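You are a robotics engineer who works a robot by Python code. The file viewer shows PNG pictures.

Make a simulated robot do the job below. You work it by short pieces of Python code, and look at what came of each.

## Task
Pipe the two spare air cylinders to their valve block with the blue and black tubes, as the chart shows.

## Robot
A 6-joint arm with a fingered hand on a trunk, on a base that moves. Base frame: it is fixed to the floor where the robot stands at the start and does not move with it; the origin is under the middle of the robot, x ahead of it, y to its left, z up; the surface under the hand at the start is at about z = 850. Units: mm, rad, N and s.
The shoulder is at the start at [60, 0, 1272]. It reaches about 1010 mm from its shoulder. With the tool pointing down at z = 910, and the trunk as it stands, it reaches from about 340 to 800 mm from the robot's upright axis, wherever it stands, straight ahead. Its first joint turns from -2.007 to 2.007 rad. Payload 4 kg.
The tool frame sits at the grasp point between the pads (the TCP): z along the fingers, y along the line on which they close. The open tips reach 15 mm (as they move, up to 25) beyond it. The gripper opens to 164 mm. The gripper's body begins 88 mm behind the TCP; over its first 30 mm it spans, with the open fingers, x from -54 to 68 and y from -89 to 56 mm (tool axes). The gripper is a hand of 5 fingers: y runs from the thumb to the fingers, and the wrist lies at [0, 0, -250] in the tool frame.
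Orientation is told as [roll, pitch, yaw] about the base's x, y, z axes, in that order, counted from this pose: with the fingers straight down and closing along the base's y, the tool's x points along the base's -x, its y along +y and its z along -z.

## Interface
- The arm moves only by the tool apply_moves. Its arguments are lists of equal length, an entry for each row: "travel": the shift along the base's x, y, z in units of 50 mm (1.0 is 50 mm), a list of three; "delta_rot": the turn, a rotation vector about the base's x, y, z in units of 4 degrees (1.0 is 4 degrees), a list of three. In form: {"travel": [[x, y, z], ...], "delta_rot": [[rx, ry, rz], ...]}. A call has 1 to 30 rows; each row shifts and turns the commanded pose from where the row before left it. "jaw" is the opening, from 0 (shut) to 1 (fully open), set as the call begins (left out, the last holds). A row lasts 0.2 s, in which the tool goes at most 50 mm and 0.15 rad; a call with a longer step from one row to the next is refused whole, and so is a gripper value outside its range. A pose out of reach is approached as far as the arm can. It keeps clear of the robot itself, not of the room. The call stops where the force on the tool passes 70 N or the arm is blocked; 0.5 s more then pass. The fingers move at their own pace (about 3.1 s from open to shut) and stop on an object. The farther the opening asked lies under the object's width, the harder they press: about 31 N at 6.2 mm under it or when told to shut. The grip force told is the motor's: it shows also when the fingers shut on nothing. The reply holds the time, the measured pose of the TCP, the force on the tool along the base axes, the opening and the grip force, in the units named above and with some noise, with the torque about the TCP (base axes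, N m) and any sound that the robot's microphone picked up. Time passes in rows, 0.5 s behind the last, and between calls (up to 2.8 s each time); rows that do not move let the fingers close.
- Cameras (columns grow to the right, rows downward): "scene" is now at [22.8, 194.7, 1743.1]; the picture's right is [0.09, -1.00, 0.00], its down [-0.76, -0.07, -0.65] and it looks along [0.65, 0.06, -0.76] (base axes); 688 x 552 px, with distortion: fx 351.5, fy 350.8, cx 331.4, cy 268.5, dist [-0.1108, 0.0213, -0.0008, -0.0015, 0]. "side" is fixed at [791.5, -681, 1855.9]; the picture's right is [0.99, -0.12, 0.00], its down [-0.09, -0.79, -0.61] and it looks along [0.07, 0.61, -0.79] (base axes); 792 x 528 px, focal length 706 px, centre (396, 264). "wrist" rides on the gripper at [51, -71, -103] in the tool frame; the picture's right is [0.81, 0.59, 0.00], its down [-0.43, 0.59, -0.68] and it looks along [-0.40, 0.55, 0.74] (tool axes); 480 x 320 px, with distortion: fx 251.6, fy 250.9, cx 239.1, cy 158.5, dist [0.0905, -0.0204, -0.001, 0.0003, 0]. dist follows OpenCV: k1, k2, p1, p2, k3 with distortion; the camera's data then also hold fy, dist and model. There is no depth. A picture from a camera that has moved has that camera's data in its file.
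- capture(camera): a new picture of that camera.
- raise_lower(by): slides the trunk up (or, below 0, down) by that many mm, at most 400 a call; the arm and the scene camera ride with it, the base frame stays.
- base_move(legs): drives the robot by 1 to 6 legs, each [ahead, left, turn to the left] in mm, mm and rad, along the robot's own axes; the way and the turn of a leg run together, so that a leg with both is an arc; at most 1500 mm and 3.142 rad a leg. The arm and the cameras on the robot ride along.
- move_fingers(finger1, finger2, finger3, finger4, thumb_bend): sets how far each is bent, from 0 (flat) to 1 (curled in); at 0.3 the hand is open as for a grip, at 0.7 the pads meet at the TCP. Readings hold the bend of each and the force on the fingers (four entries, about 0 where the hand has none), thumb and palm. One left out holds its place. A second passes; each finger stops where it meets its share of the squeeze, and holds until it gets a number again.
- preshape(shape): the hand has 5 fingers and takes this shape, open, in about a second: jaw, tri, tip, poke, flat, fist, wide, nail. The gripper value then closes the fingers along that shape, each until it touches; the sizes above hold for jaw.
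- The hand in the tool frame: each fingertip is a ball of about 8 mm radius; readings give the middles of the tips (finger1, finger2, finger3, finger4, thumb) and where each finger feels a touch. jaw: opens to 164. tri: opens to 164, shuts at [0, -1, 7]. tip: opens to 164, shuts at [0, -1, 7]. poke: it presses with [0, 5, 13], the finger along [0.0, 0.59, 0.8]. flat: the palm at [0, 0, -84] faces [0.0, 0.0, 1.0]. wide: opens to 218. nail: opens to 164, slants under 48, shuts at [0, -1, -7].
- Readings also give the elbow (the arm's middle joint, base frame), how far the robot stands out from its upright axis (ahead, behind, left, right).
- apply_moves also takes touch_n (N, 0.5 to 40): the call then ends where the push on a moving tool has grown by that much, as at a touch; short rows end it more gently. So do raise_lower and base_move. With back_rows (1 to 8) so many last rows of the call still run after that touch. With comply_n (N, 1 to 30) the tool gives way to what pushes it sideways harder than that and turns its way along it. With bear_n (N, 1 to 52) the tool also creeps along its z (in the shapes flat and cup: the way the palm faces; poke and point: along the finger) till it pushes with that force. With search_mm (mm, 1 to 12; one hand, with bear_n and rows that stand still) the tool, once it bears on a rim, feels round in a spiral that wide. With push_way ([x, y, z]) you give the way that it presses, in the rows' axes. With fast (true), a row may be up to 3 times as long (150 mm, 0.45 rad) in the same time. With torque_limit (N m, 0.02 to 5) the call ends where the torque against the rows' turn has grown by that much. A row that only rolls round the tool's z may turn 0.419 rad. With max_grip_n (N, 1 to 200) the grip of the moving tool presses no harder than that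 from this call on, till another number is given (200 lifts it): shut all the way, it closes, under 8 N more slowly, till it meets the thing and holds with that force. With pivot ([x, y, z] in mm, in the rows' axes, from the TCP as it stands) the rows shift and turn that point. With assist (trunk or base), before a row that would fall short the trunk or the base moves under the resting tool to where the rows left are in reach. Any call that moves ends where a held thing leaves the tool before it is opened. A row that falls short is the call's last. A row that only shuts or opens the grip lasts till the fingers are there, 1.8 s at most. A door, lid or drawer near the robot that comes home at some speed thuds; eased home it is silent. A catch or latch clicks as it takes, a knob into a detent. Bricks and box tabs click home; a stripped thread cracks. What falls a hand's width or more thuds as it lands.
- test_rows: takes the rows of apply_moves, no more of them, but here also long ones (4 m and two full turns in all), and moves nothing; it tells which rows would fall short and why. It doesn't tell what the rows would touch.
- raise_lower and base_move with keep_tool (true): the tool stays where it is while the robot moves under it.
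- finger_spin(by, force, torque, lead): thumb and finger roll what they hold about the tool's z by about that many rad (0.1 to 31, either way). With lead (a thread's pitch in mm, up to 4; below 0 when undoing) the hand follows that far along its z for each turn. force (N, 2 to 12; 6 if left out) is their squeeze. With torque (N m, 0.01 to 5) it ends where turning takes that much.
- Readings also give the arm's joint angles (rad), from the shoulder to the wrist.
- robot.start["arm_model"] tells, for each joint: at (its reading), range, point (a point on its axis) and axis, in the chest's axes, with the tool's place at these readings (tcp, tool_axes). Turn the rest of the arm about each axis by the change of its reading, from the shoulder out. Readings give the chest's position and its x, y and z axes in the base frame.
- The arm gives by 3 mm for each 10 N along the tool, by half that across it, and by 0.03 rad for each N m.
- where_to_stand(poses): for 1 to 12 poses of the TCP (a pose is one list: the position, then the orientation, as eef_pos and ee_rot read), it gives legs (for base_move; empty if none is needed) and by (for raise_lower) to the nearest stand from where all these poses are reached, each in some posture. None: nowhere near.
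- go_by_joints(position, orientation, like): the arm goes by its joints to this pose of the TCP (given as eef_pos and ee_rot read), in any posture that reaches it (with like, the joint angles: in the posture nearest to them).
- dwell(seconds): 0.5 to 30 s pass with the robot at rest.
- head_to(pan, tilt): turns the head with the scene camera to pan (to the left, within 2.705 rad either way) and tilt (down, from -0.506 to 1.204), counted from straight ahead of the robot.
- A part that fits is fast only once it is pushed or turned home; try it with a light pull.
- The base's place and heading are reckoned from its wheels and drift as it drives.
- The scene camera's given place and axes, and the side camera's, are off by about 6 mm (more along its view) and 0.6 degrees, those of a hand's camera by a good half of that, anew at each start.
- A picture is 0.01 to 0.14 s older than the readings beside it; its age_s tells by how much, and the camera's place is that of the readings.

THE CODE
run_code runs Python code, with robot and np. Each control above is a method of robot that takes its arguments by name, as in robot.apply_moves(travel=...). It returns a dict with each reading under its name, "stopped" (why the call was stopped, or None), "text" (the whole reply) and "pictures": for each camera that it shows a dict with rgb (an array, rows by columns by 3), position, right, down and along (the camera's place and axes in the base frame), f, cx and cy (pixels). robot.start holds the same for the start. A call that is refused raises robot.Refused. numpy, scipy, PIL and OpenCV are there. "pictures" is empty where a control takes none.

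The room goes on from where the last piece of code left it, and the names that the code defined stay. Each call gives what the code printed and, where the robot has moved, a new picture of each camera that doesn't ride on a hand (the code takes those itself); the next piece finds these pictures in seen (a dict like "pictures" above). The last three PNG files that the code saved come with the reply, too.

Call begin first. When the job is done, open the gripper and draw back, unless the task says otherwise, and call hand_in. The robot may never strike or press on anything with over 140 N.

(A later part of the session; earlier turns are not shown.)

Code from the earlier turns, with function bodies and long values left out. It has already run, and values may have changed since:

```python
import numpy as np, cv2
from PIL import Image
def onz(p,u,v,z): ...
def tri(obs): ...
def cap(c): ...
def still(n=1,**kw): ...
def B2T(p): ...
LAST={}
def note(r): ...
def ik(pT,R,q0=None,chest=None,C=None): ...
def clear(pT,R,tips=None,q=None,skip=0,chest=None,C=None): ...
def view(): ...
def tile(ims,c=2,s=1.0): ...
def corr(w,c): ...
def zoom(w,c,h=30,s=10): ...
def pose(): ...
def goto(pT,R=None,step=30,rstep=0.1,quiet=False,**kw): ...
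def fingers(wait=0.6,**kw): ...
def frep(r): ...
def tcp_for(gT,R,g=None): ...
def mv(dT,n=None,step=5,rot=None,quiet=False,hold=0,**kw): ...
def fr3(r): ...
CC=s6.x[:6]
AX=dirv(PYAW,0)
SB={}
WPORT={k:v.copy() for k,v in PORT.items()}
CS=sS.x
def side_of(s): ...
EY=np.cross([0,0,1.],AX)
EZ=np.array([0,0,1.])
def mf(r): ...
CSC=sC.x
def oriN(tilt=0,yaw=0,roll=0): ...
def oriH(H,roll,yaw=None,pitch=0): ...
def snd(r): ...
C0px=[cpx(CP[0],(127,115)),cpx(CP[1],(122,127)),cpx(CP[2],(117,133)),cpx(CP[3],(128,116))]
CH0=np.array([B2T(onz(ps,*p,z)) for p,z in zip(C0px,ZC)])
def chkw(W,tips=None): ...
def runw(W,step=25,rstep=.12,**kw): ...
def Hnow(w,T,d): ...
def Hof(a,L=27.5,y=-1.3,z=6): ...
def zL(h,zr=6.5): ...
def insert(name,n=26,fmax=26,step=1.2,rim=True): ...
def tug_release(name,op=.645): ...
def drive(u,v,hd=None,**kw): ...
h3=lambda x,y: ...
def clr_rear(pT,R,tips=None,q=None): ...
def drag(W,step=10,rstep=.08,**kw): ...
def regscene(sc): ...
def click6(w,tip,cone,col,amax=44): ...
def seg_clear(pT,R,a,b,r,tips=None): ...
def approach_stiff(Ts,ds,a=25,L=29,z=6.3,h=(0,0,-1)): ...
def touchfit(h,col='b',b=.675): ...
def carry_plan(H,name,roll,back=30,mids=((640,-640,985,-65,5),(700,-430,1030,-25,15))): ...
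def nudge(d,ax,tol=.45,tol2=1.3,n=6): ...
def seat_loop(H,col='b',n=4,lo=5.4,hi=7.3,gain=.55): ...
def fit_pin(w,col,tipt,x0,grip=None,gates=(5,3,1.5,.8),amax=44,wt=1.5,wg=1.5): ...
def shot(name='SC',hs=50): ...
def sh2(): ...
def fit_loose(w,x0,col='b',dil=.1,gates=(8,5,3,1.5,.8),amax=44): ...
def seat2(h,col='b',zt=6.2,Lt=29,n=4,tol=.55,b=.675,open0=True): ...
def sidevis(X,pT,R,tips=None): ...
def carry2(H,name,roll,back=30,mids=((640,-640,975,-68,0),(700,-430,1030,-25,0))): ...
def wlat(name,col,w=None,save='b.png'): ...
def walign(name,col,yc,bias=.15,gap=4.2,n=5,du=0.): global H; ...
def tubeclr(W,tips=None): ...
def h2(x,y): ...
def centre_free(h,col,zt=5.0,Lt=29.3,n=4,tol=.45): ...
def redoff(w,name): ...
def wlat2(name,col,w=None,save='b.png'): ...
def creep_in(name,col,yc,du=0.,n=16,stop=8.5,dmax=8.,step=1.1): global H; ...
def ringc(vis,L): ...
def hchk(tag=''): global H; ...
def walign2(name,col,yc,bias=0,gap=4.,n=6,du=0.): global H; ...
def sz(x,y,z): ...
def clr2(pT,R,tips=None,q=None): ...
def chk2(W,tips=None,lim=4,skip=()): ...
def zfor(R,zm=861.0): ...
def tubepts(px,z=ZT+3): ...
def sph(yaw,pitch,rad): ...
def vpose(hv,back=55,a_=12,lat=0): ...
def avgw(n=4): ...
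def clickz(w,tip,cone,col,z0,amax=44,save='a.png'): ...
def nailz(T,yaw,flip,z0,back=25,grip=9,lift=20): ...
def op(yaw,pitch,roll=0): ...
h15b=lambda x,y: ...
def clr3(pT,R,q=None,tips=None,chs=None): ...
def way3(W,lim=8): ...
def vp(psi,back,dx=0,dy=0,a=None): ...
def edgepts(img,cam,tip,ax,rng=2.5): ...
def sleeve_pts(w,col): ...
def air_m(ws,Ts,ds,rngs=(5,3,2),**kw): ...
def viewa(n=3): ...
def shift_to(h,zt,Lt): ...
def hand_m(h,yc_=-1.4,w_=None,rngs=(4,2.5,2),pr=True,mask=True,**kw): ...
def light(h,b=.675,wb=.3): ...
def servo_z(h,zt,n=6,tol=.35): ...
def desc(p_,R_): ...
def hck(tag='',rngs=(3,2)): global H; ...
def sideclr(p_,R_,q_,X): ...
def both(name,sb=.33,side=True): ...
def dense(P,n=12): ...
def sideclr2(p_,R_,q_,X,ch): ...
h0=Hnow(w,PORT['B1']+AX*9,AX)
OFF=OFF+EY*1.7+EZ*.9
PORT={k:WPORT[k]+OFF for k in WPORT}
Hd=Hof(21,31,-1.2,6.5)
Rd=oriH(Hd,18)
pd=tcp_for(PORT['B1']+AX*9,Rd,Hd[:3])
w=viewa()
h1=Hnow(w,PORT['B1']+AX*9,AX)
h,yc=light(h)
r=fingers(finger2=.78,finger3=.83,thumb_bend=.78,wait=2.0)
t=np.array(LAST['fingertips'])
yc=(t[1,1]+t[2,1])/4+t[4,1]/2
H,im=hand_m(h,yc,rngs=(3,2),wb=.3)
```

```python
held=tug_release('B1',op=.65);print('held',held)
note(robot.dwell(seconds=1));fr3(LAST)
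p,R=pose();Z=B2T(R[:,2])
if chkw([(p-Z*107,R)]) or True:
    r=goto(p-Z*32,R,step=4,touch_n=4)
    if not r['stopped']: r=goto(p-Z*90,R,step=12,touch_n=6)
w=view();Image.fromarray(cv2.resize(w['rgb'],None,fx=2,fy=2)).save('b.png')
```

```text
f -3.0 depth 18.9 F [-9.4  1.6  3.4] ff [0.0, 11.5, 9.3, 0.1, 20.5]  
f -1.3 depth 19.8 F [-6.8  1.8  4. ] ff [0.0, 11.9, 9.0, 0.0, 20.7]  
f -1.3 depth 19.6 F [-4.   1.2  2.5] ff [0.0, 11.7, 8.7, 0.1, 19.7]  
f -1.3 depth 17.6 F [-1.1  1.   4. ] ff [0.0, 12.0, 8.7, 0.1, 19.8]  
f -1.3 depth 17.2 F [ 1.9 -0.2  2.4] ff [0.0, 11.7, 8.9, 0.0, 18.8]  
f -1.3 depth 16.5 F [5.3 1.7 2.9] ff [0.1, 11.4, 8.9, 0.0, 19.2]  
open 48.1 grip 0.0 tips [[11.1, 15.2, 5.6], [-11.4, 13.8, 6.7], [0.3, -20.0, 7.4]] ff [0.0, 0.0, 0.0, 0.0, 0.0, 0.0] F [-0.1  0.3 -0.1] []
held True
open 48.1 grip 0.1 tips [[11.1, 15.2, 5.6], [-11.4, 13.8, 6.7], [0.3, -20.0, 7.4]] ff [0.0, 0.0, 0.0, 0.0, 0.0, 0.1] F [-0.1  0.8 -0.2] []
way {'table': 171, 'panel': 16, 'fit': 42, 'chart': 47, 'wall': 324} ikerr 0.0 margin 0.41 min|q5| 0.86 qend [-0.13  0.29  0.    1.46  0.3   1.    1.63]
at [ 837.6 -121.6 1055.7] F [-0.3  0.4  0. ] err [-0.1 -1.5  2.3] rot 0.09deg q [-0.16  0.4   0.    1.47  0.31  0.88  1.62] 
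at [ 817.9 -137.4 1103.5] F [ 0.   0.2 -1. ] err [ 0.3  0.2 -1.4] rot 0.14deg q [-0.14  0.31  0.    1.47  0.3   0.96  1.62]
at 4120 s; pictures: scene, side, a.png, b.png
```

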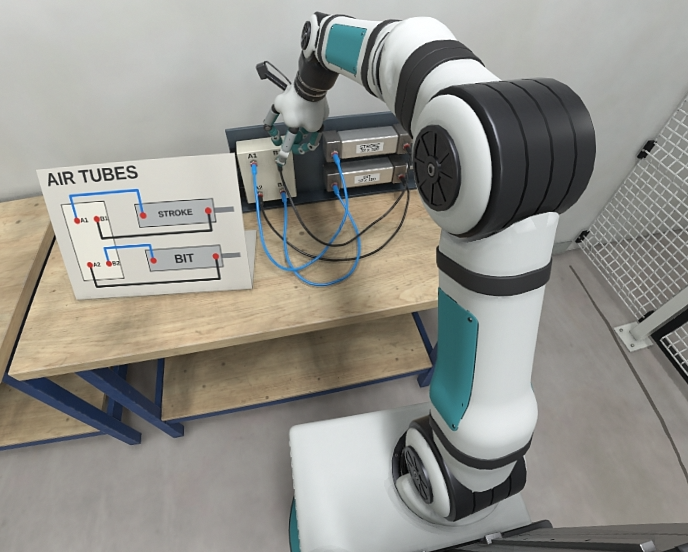

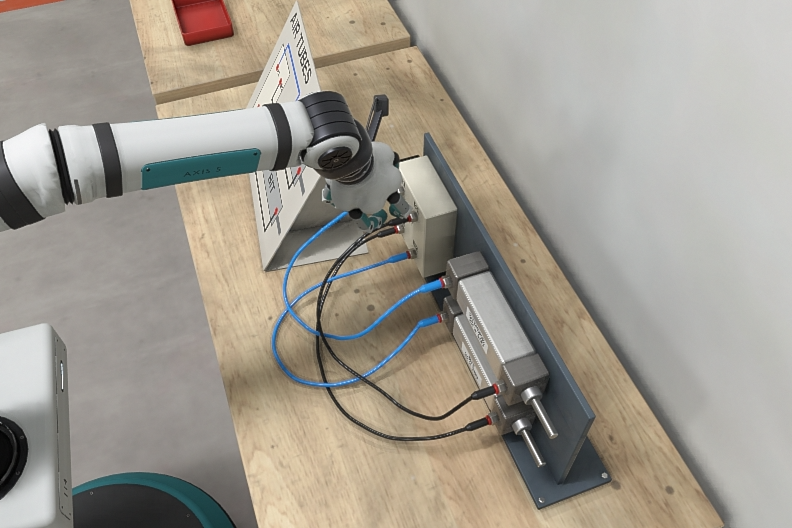

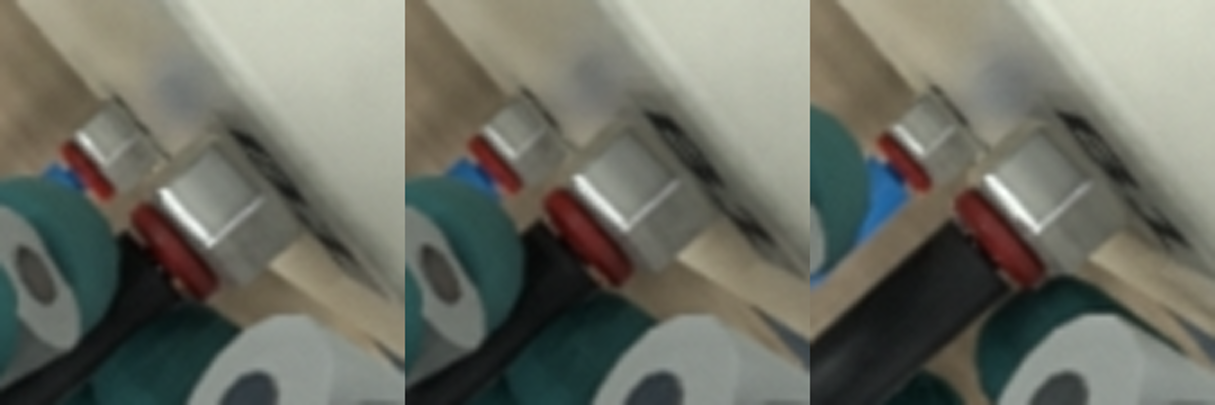

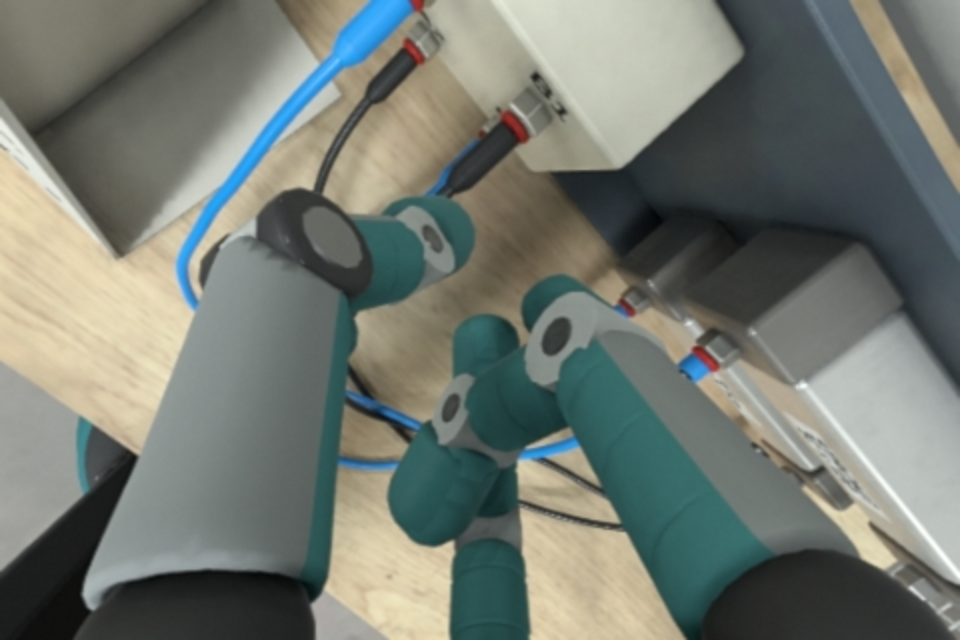

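```python
print(CH0,C0px)
W=[(np.array([740,-200,1180.]),oriN(20,0,10)),(np.array([640,-380,1180.]),oriN(10,0))]
if chkw(W): r=runw(W,step=25)
r=note(robot.preshape(shape='jaw'));r=note(still(10,jaw=.12,max_grip_n=20));frep(LAST)
sc=cap('scene');s=cap('side');scm=np.mean([cap('scene')['rgb'] for i in range(3)],0).round().astype(np.uint8);sm=np.mean([cap('side')['rgb'] for i in range(3)],0).round().astype(np.uint8)
Image.fromarray(cv2.resize(scm[110:330,10:450],None,fx=3,fy=3,interpolation=cv2.INTER_CUBIC)).save('a.png');Image.fromarray(cv2.resize(sm[0:340,200:480],None,fx=3,fy=3,interpolation=cv2.INTER_CUBIC)).save('b.png')
```

```text
[[ 817.3   329.43 1114.  ]
 [ 816.61  -94.98 1114.  ]
 [ 666.89  330.34  853.3 ]
 [ 857.07  -94.43  853.3 ]] [array([294.25,  20.05]), array([357.75, 177.25]), array([238.25, 143.85]), array([386.35, 276.15])]
way {'table': 244, 'panel': 92, 'fit': 118, 'chart': 84, 'wall': 365} ikerr 0.0 margin 0.06 min|q5| 1.00 qend [ 0.21 -0.08  0.    1.69  0.03  1.36  1.38]
at [ 639.5 -379.5 1181.3] F [-0.1 -0.2  0.3] err [-0.5  0.5  1.3] rot 0.11deg q [ 0.21 -0.08  0.    1.7   0.04  1.36  1.38] 
bend [0.65, 0.65, 0.65, 0.65, 0.65] tips [[17.3, -4.8, 5.8], [11.1, 13.7, 7.3], [-9.9, 14.1, 6.0], [-16.9, -5.1, 5.9], [0.3, -18.9, 7.4]] ff [0.0, 0.0, 0.1, 0.0, 0.1, 0.0] grip 0.1 open 20.0
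at 4128 s; pictures: scene, side, a.png, b.png
```

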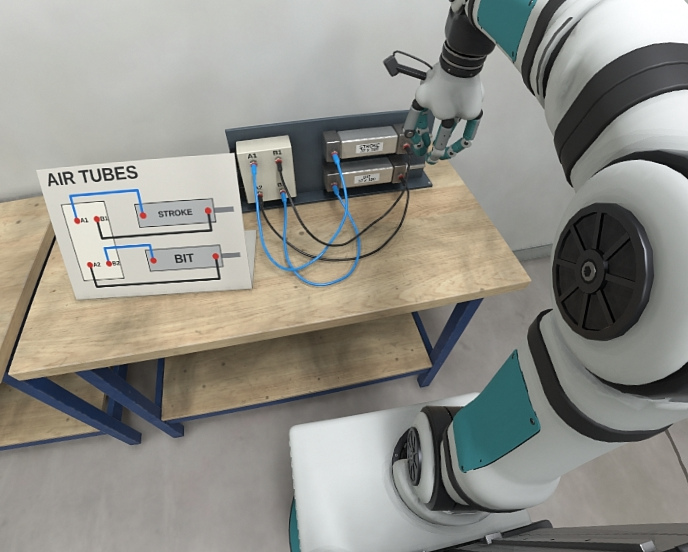

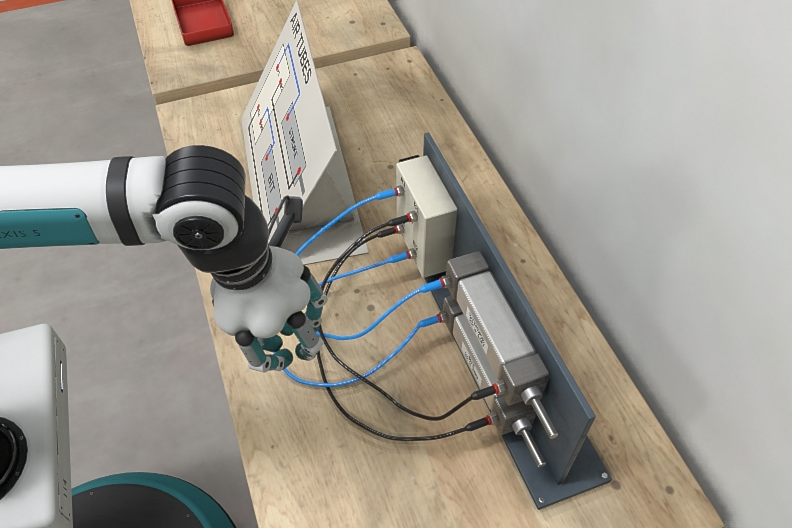

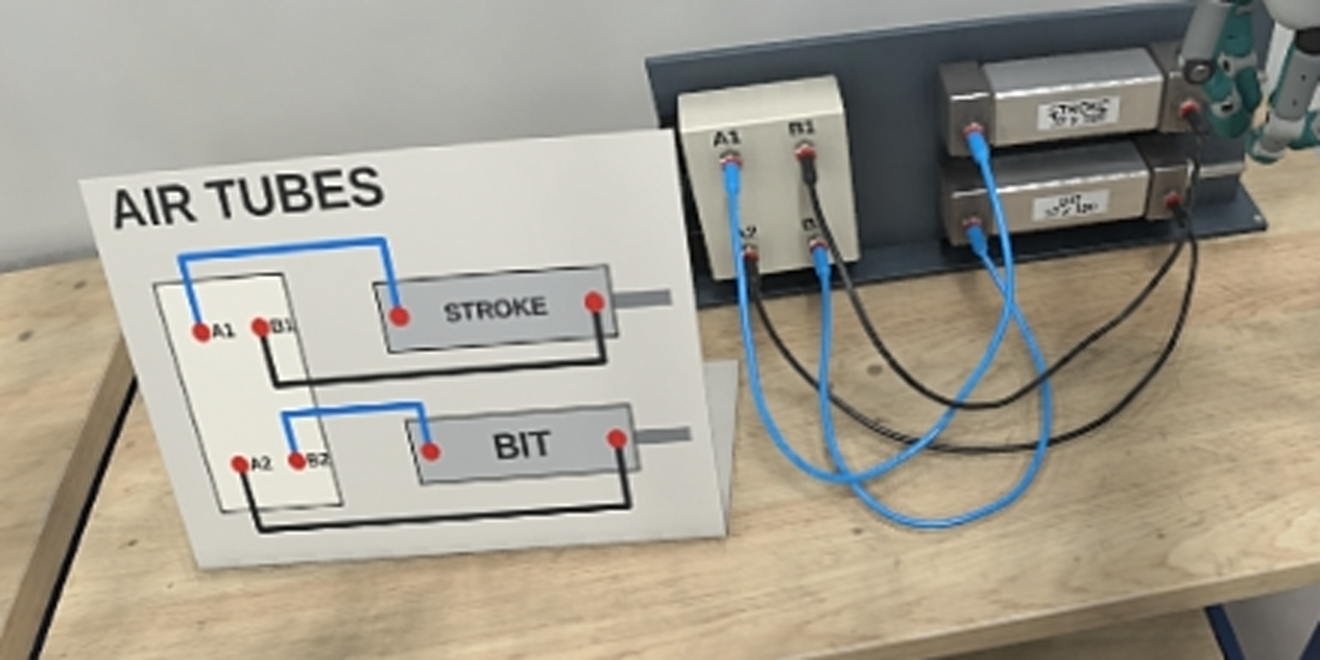

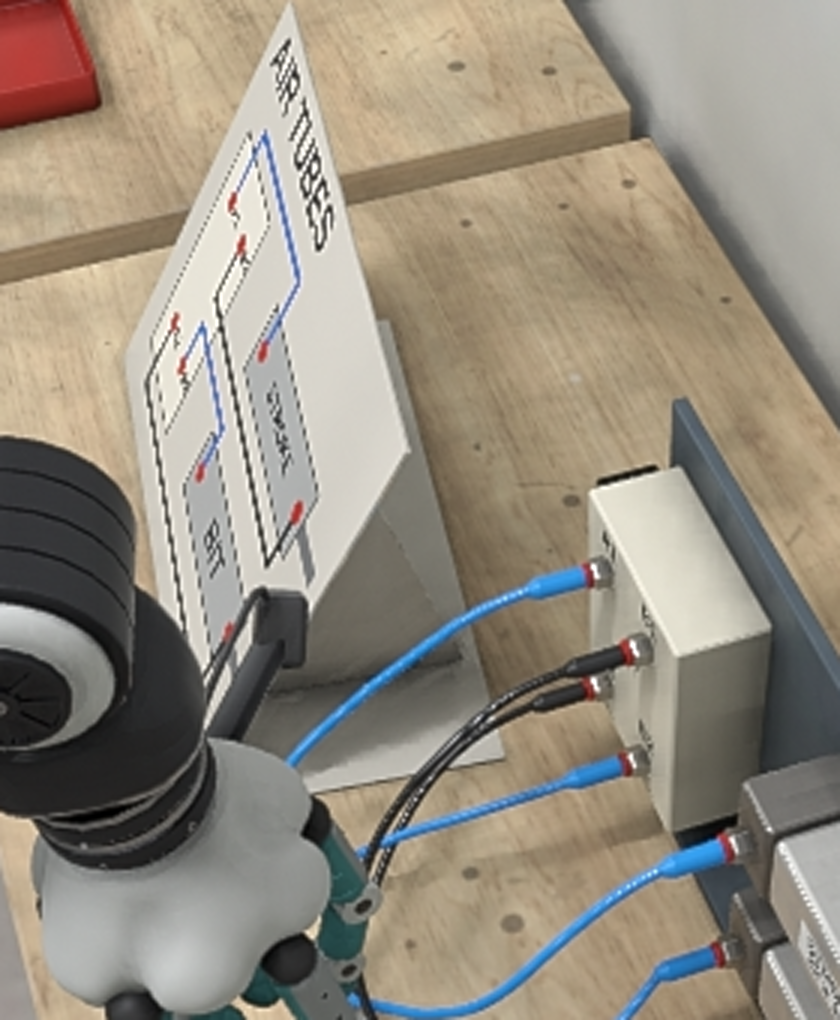

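```python
p0s=corr(s,CS);zs=[1114,1114,853.3,853.3]
def chartnow(px):
    Pn=np.array([B2T(onz(p0s,*uv,z)) for uv,z in zip(px,zs)]);P0=np.array([B2T(onz(p0s,*uv,z)) for uv,z in zip(C0px,zs)])
    a=P0[:,:2]-P0[:,:2].mean(0);b=Pn[:,:2]-Pn[:,:2].mean(0);th=np.arctan2((a[:,0]*b[:,1]-a[:,1]*b[:,0]).sum(),(a*b).sum())
    print('corner shifts',(Pn-P0)[:,:2].round(1).tolist(),'mean',(Pn-P0)[:,:2].mean(0).round(1),'turn %.1f'%np.degrees(th));return Pn
Pn=chartnow([(296.7,.7),(336,149.7),(241,119),(367.7,252.3)]);print(Pn.round())
psc=corr(sc,CSC);ps=side_of(s);print(OFF,regscene(sc))
f3=lambda x,y:((x+.5)/3-.5+10,(y+.5)/3-.5+110)
cB=dense([f3(*x) for x in [(733,205),(738,260),(745,330),(755,390),(775,435),(805,468),(845,480)]]);cK=dense([f3(*x) for x in [(753,290),(775,340),(810,385),(850,415),(900,440)]])
g3=lambda x,y:((x+.5)/3-.5+200,(y+.5)/3-.5)
for nm,cv_,L_ in (('blue',cB,[(520,594),(460,622),(410,660),(350,710),(295,762)]),('blk',cK,[(530,708),(480,735),(430,785),(395,835),(380,880)])):
  for uv in L_:
    c=[tri([(psc,*a),(ps,*g3(*uv))]) for a in cv_];k=np.argmin([x[1][0] for x in c]);print(nm,(B2T(c[k][0])-OFF).round(),c[k][1])
for nm,a,b in (('TL',f3(80,181),(296.7,.7)),('TR',f3(672,129),(336,149.7)),('BL',f3(200,568),(241,119))):
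    X_,e_=tri([(psc,*a),(ps,*b)]);print(nm,B2T(X_).round(),e_)
```

```text
corner shifts [[18.5, 60.6], [-15.4, 67.2], [19.4, 75.9], [-16.1, 62.6]] mean [ 1.6 66.6] turn -4.7
[[ 839.  386. 1114.]
 [ 805.  -31. 1114.]
 [ 690.  403.  853.]
 [ 844.  -35.  853.]]
[-27.21   7.     0.1 ] {}
blue [ 853.  -52. 1009.] [2.76, 2.76]
blue [ 819.  -56. 1006.] [0.37, 0.37]
blue [789. -55. 983.] [0.72, 0.72]
blue [753. -56. 957.] [0.69, 0.69]
blue [717. -60. 928.] [0.23, 0.23]
blk [856. -55. 917.] [1.33, 1.33]
blk [823. -64. 916.] [0.38, 0.38]
blk [788. -80. 902.] [0.32, 0.32]
blk [762. -99. 889.] [0.37, 0.37]
blk [ 747. -118.  878.] [0.13, 0.13]
TL [ 813.  404. 1104.] [3.24, 3.24]
TR [ 778.  -22. 1110.] [1.01, 1.01]
BL [661. 415. 843.] [4.9, 4.9]
at 4128 s; pictures: none, as the robot has not moved
```

```python
W=[(np.array([570,-340,1120.]),oriN(0,0))]
print(ik(*W[0])[0].round(2))
W=[(np.array([570,-340,1110.]),oriN(8,0))]
if chkw(W):
    r=runw(W,step=25)
    r=drive(100,-299);r=drive(100,330);print(pose()[0])
    r=note(still(10,jaw=.6));frep(LAST)
```

```text
[ 0.12 -0.16  0.    1.92 -0.    1.39  1.47]
way {'table': 242, 'panel': 259, 'fit': 267, 'chart': 311, 'wall': 516} ikerr 0.0 margin 0.05 min|q5| 1.23 qend [ 0.13 -0.26  0.    2.03  0.02  1.23  1.45]
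at [ 570.2 -339.9 1109.1] F [0.  0.1 0. ] err [ 0.2  0.1 -0.9] rot 0.21deg q [ 0.13 -0.26  0.    2.04  0.02  1.23  1.45] 
chest [ 101. -299. 1050.] hd 1.1 
chest [ 100.  321. 1049.] hd 1.2 
[ 543.54  282.11 1109.96]
bend [0.46, 0.46, 0.46, 0.46, 0.46] tips [[54.7, -18.4, 5.5], [34.4, 46.1, 6.4], [-32.5, 45.2, 6.1], [-53.6, -17.4, 5.5], [-0.6, -56.9, 7.8]] ff [0.0, 0.1, 0.0, 0.0, 0.1, 0.0] grip 0.0 open 97.8
at 4139 s; pictures: scene, side
```

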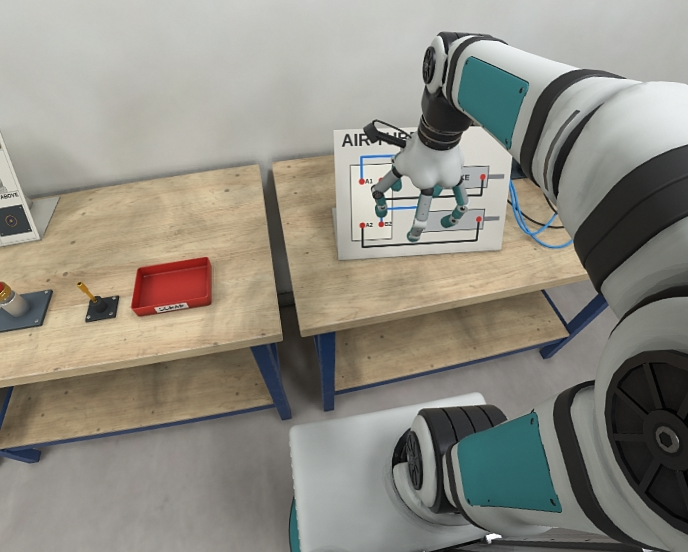

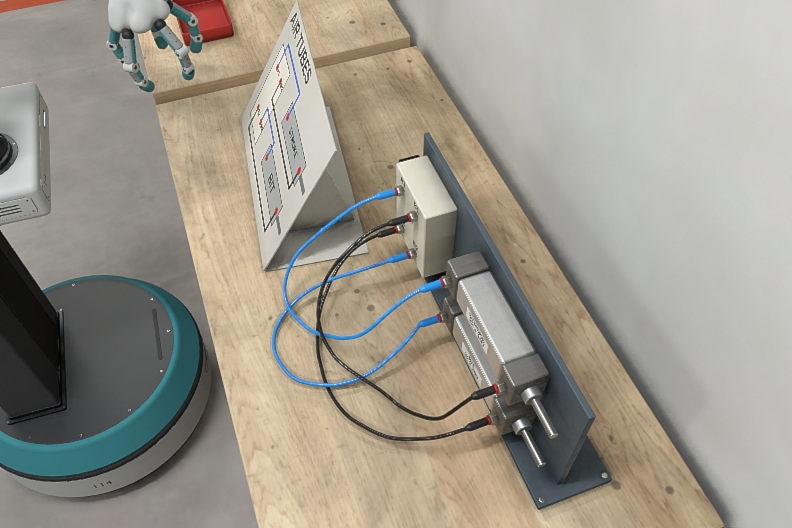

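```python
sc=cap('scene');psc=corr(sc,CSC)
TL=B2T(onz(psc,333,129.5,1114));BL=B2T(onz(psc,339,260,853.3));print(TL.round(),BL.round())
R=oriN(0,-2)
W=[(np.array([570,530,1100.]),oriN(8,0)),(np.array([670,530,1020.]),R),(np.array([685,530,925.]),R)]
if chkw(W):
    r=runw(W,step=25);w=view();Image.fromarray(cv2.resize(w['rgb'],None,fx=2,fy=2)).save('a.png')
```

```text
[ 799.  392. 1114.] [650. 397. 853.]
way {'table': 59, 'panel': 416, 'fit': 431, 'chart': 61, 'wall': 428} ikerr 0.0 margin 0.07 min|q5| 1.05 qend [-0.36  0.48  0.    1.62 -0.    1.05  1.98]
at [686.3 528.9 922.2] F [-0.3  0.2  1.5] err [ 1.3 -1.1 -2.8] rot 0.18deg q [-0.35  0.47  0.    1.64  0.    1.04  1.98]
at 4144 s; pictures: scene, side, a.png
```

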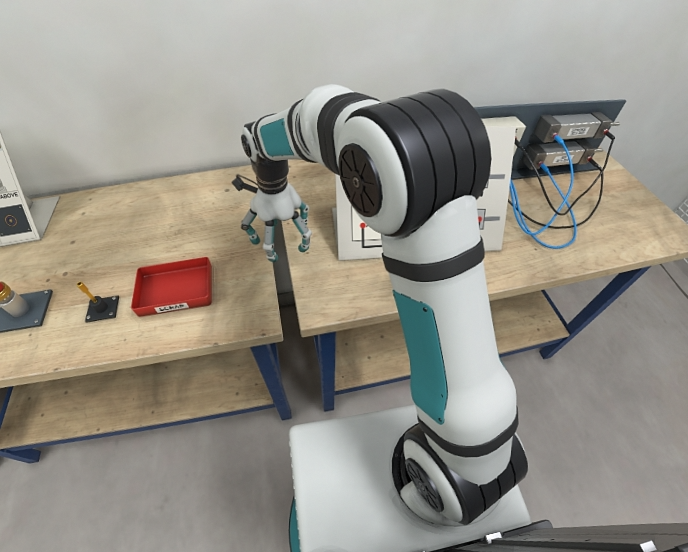

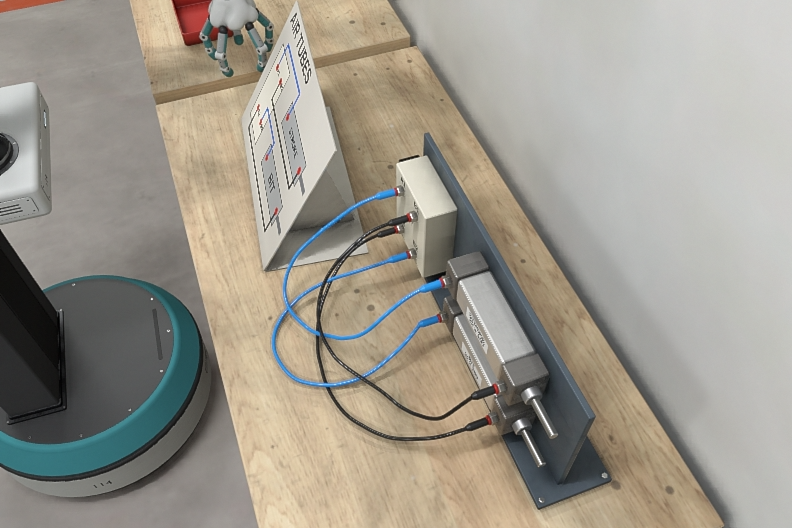

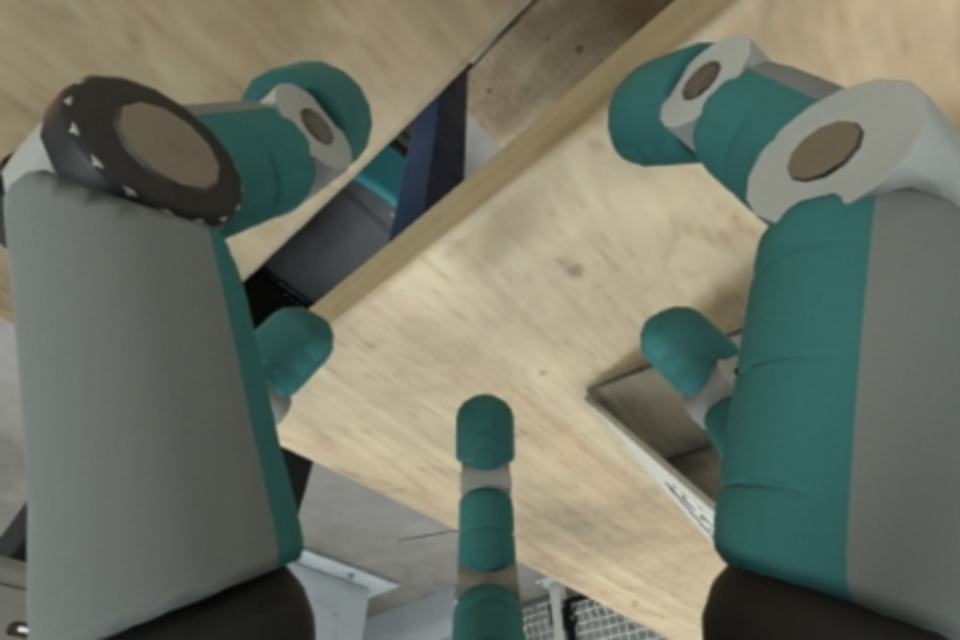

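```python
BLw=B2T(onz(corr(w,CC),*h2(588,392),853));print(BLw.round())
def corner_track(s0,s1,c,h=9,rg=45):
    g0=cv2.cvtColor(s0,cv2.COLOR_RGB2GRAY);g1=cv2.cvtColor(s1,cv2.COLOR_RGB2GRAY);x,y=int(c[0]),int(c[1])
    T_=g0[y-h:y+h+1,x-h:x+h+1];x0,y0=max(0,x-h-rg),max(0,y-h-rg);m=cv2.matchTemplate(g1[y0:y+h+rg+1,x0:x+h+rg+1],T_,cv2.TM_CCOEFF_NORMED);_,v,_,l=cv2.minMaxLoc(m)
    return np.array([x0+l[0]+h,y0+l[1]+h]),v
s0=cap('side')['rgb'];c0=(298,172);z0=1030
def shift_now():
    c,v=corner_track(s0,cap('side')['rgb'],c0);d=B2T(onz(p0s,*c,z0))-B2T(onz(p0s,*c0,z0));return d[:2],v
r=goto([BLw[0]+22,BLw[1]+85,922],R,step=10,touch_n=4);print(shift_now())
for i in range(16):
    d,v=shift_now();left=42+d[1]
    if left<3 or v<.6: break
    r=mv([0,-min(8,left),0],step=2,touch_n=4,quiet=True);print(i,pose()[0].round(),'F',B2T(r['contact_force']).round(1),r['finger forces'][:5],np.round(shift_now()[0],1),r['stopped'] or '',snd(r))
    if r['stopped']: break
Image.fromarray(cv2.resize(cap('wrist')['rgb'],None,fx=2,fy=2)).save('a.png')
```

```text
[655. 400. 853.]
at [674.1 485.1 923.8] F [-0.4 -0.8  0.8] err [-3.   0.4  1.8] rot 0.17deg q [-0.28  0.41  0.    1.73  0.    1.    1.91] 
(array([0., 0.]), 0.9995664358139038)
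0 [675. 477. 926.] F [-0.1 -0.8  0.1] [0.0, 0.0, 0.0, 0.0, 0.1] [0. 0.]  []
1 [674. 469. 925.] F [-0.4  0.2  0. ] [0.0, 0.1, 0.0, 0.0, 0.0] [0. 0.]  []
2 [673. 463. 925.] F [0.1 0.2 0.7] [0.0, 1.1, 0.0, 0.0, 0.0] [-0.5 -2.3]  []
3 [673. 453. 925.] F [-0.3  0.9 -0.7] [0.0, 1.1, 0.0, 0.0, 0.0] [-53.  -83.1]  []
at 4151 s; pictures: scene, side, a.png
```

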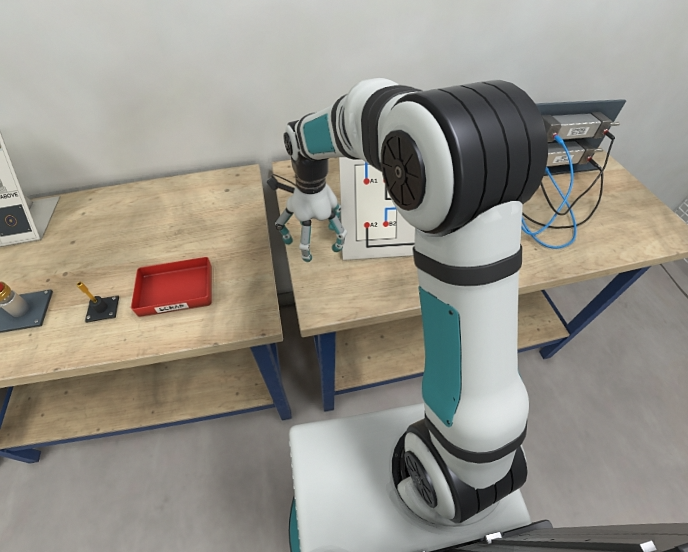

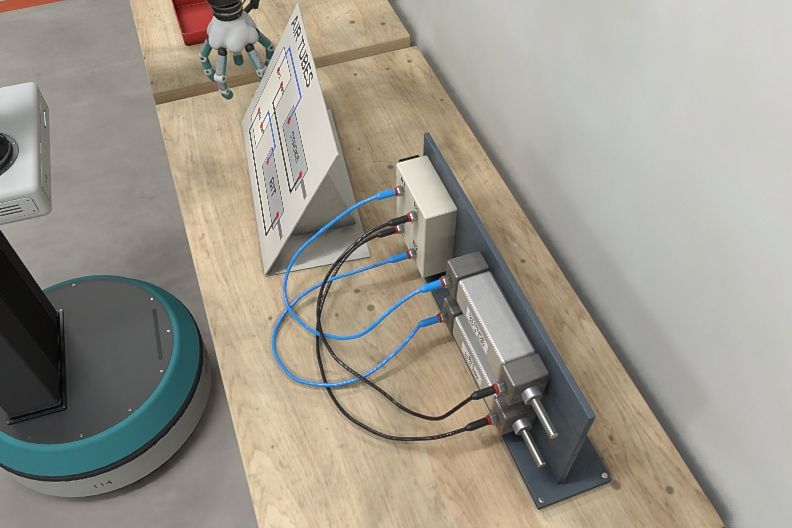

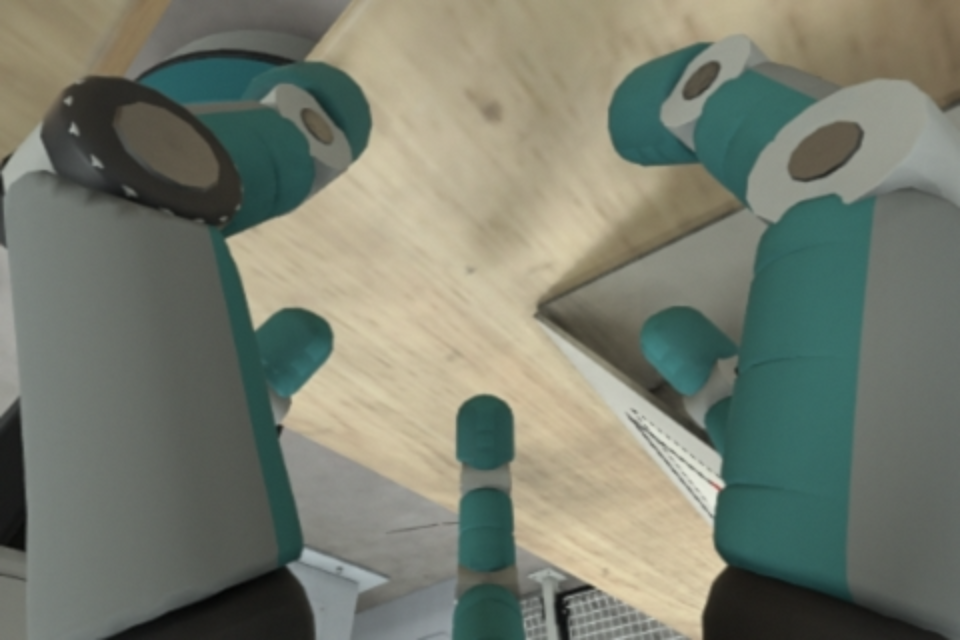

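```python
for i in range(3):
    r=mv([0,-29/3,0],step=2,touch_n=4,quiet=True);print(i,pose()[0].round(),'F',B2T(r['contact_force']).round(1),r['finger forces'][:5],r['stopped'] or '',snd(r))
    if r['stopped']: break
sm=np.mean([cap('side')['rgb'] for i in range(3)],0).round().astype(np.uint8)
Image.fromarray(cv2.resize(sm[0:340,200:480],None,fx=3,fy=3,interpolation=cv2.INTER_CUBIC)).save('b.png')
```

```text
0 [676. 444. 925.] F [-0.7  0.5  1.1] [0.0, 1.3, 0.0, 0.1, 0.1]  []
1 [674. 432. 925.] F [-0.7  1.1  0.3] [0.0, 0.8, 0.0, 0.1, 0.0]  []
2 [674. 423. 925.] F [-0.2  0.5 -0.4] [0.1, 1.2, 0.0, 0.0, 0.0]  []
at 4155 s; pictures: scene, side, b.png
```

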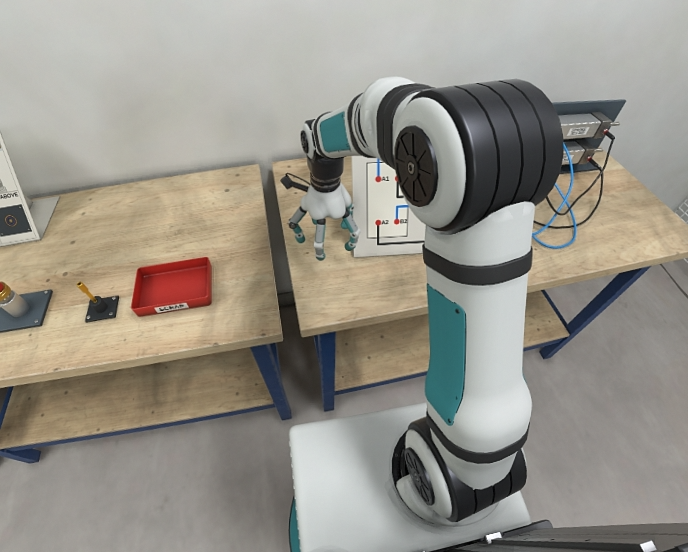

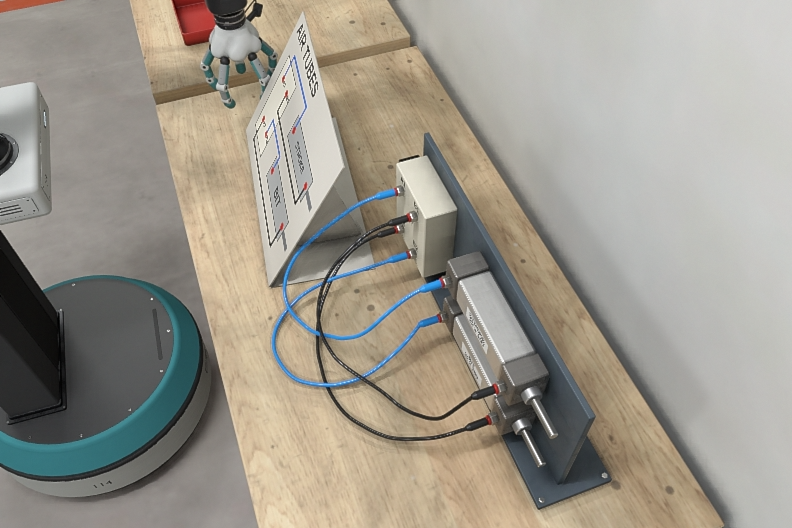

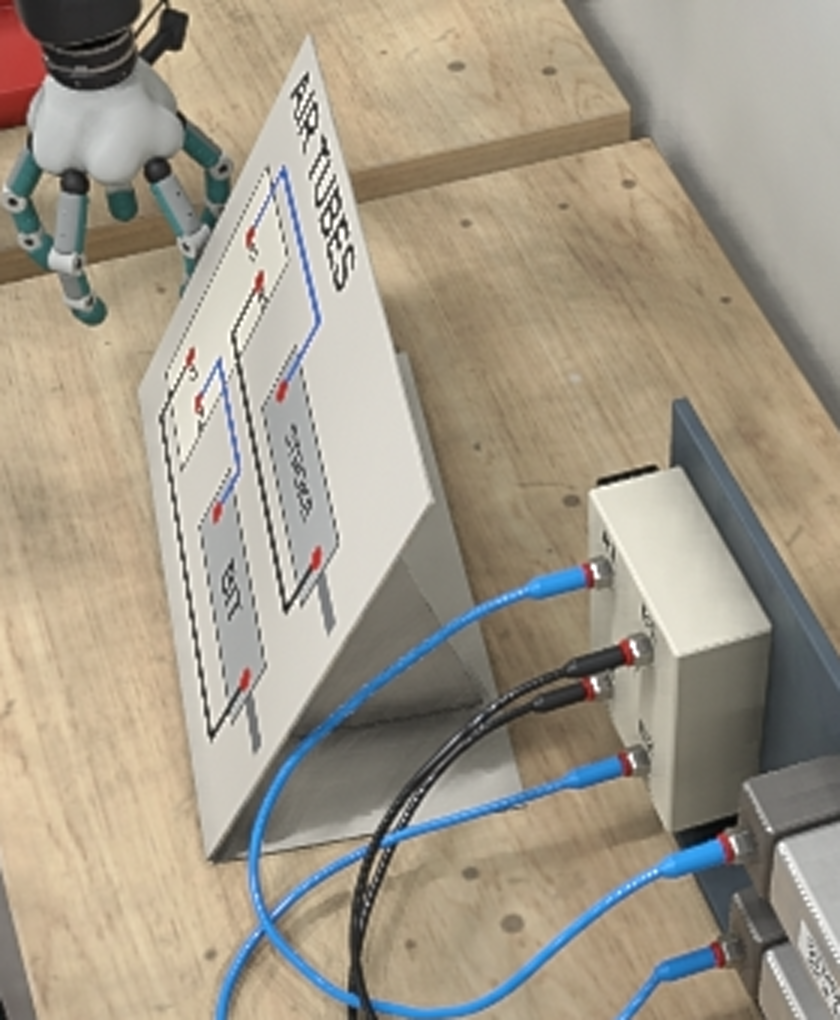

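```python
Pn=chartnow([g3(309,35),g3(433,499),g3(139,391),g3(524,806)]);print(Pn.round())
r=mv([0,45,0],step=8,quiet=True)
W=[(np.array([650,490,1020.]),oriN(0,0)),(np.array([570,450,1100.]),oriN(8,0))]
r=runw(W,step=25);print(snd(r))
```

```text
corner shifts [[21.1, 22.6], [-13.1, 29.2], [23.2, 37.6], [-15.3, 23.5]] mean [ 4.  28.2] turn -4.9
[[ 842.  348. 1114.]
 [ 807.  -69. 1114.]
 [ 693.  364.  853.]
 [ 845.  -75.  853.]]
at [ 568.5  449.  1098.1] F [0.3 0.  0.8] err [-1.5 -1.  -1.9] rot 0.47deg q [-0.31 -0.14  0.    1.95 -0.05  1.19  1.92] 
[]
at 4159 s; pictures: scene, side
```

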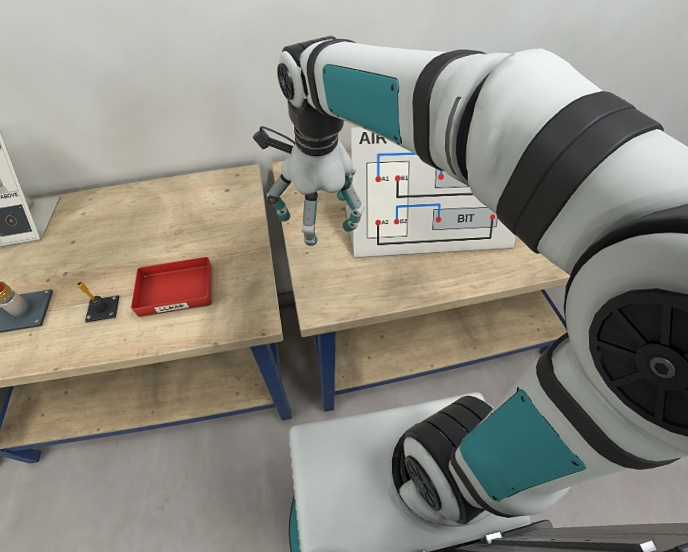

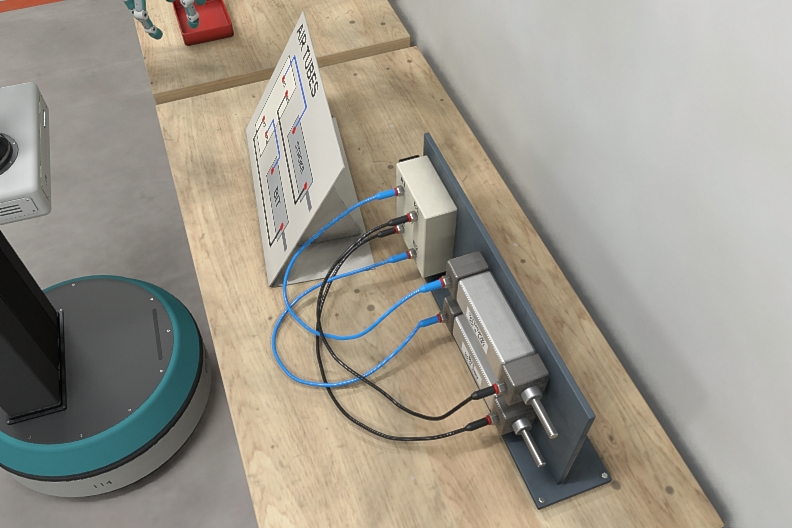

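```python
W=[(np.array([545,300,1110.]),oriN(10,0))]
if chkw(W): r=runw(W,step=25)
r=note(still(8,jaw=.9));r=drive(100,-200);print(pose()[0],LAST['joint angles'])
W=[(np.array([600,-330,1150.]),oriN(10,0)),(np.array([600,-480,1150.]),oriN(10,0))]
if chkw(W): r=runw(W,step=25)
r=note(robot.head_to(pan=0.05,tilt=0.85))
scm=np.mean([cap('scene')['rgb'] for i in range(4)],0).round().astype(np.uint8)
Image.fromarray(cv2.resize(scm[110:350,230:560],None,fx=4,fy=4,interpolation=cv2.INTER_CUBIC)).save('a.png')
```

```text
way {'table': 227, 'panel': 391, 'fit': 405, 'chart': 178, 'wall': 555} ikerr 0.0 margin 0.03 min|q5| 1.19 qend [ 0.08 -0.28  0.    2.05  0.01  1.2   1.51]
at [ 547.   298.9 1110.9] F [ 0.9 -0.4 -0.6] err [ 2.  -1.1  0.9] rot 0.09deg q [ 0.09 -0.28  0.    2.05  0.01  1.2   1.5 ] 
chest [ 107. -185. 1049.] hd 2.1 
[ 551.56 -198.5  1110.54] [0.087, -0.283, 0.0, 2.054, 0.014, 1.196, 1.501]
way {'table': 246, 'panel': 227, 'fit': 230, 'chart': 223, 'wall': 504} ikerr 0.0 margin 0.07 min|q5| 1.22 qend [0.68 0.13 0.   1.53 0.11 1.34 0.91]
at [ 600.2 -481.6 1149.9] F [-0.7  0.6  0.1] err [ 0.2 -1.6 -0.1] rot 0.42deg q [0.69 0.13 0.   1.53 0.11 1.34 0.89]
at 4172 s; pictures: scene, side, a.png
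```

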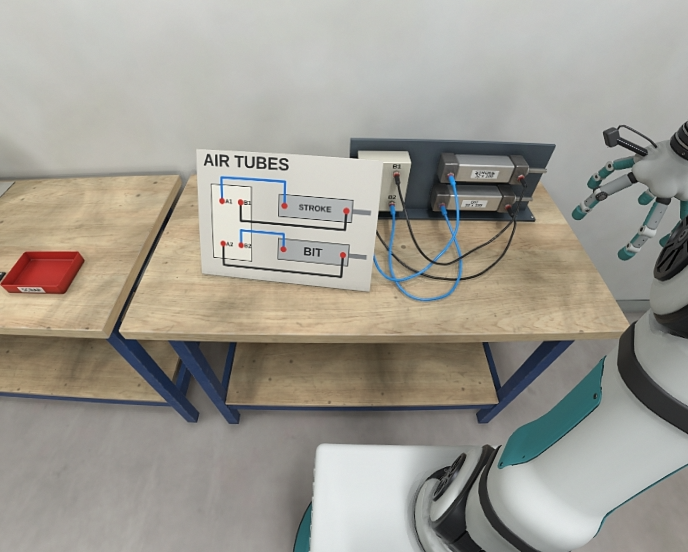

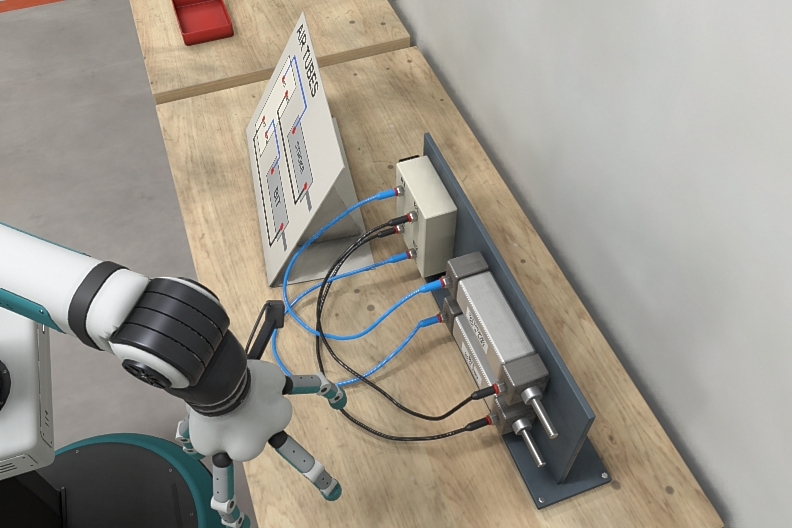

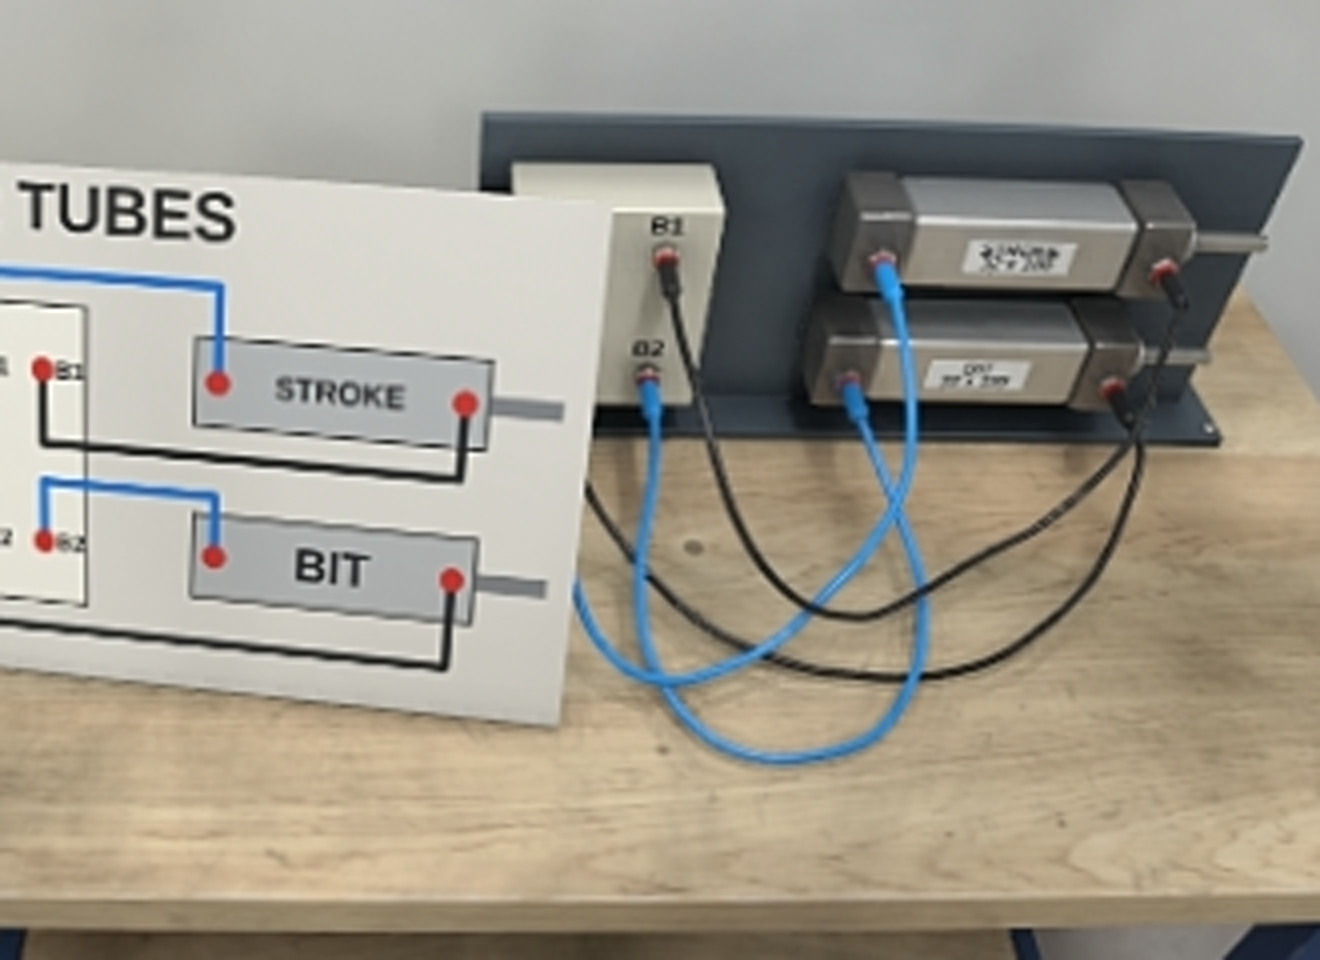

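```python
W=[(np.array([560,-300,1120.]),oriN(10,0))]
if chkw(W): r=runw(W,step=25)
r=drive(-60,-185);r=note(still(6,jaw=1.0));r=note(robot.dwell(seconds=5));print(snd(r),pose()[0],LAST['opening'])
sm=np.mean([cap('side')['rgb'] for i in range(5)],0).round().astype(np.uint8)
tile([zoom({'rgb':sm},SB[k][:2]-np.array([7,-1]),18,8) for k in ['A1','B1','A2','B2','SC','SR','BC','BR']],4).save('a.png')
s_start=robot.start['pictures']['side']['rgb'];Image.fromarray(np.hstack([s_start,sm])).resize((1426,475)).save('b.png')
```

```text
way {'table': 247, 'panel': 237, 'fit': 234, 'chart': 277, 'wall': 514} ikerr 0.0 margin 0.11 min|q5| 1.22 qend [ 0.35 -0.21  0.    1.96  0.06  1.22  1.24]
at [ 559.8 -297.6 1120.9] F [-0.1 -0.5  0.2] err [-0.2  2.4  0.9] rot 0.13deg q [ 0.35 -0.21  0.    1.96  0.06  1.23  1.24] 
chest [ -56. -185. 1050.] hd 2.0 
[] [ 397.45 -297.99 1122.68] 163.9
at 4184 s; pictures: scene, side, a.png, b.png
```

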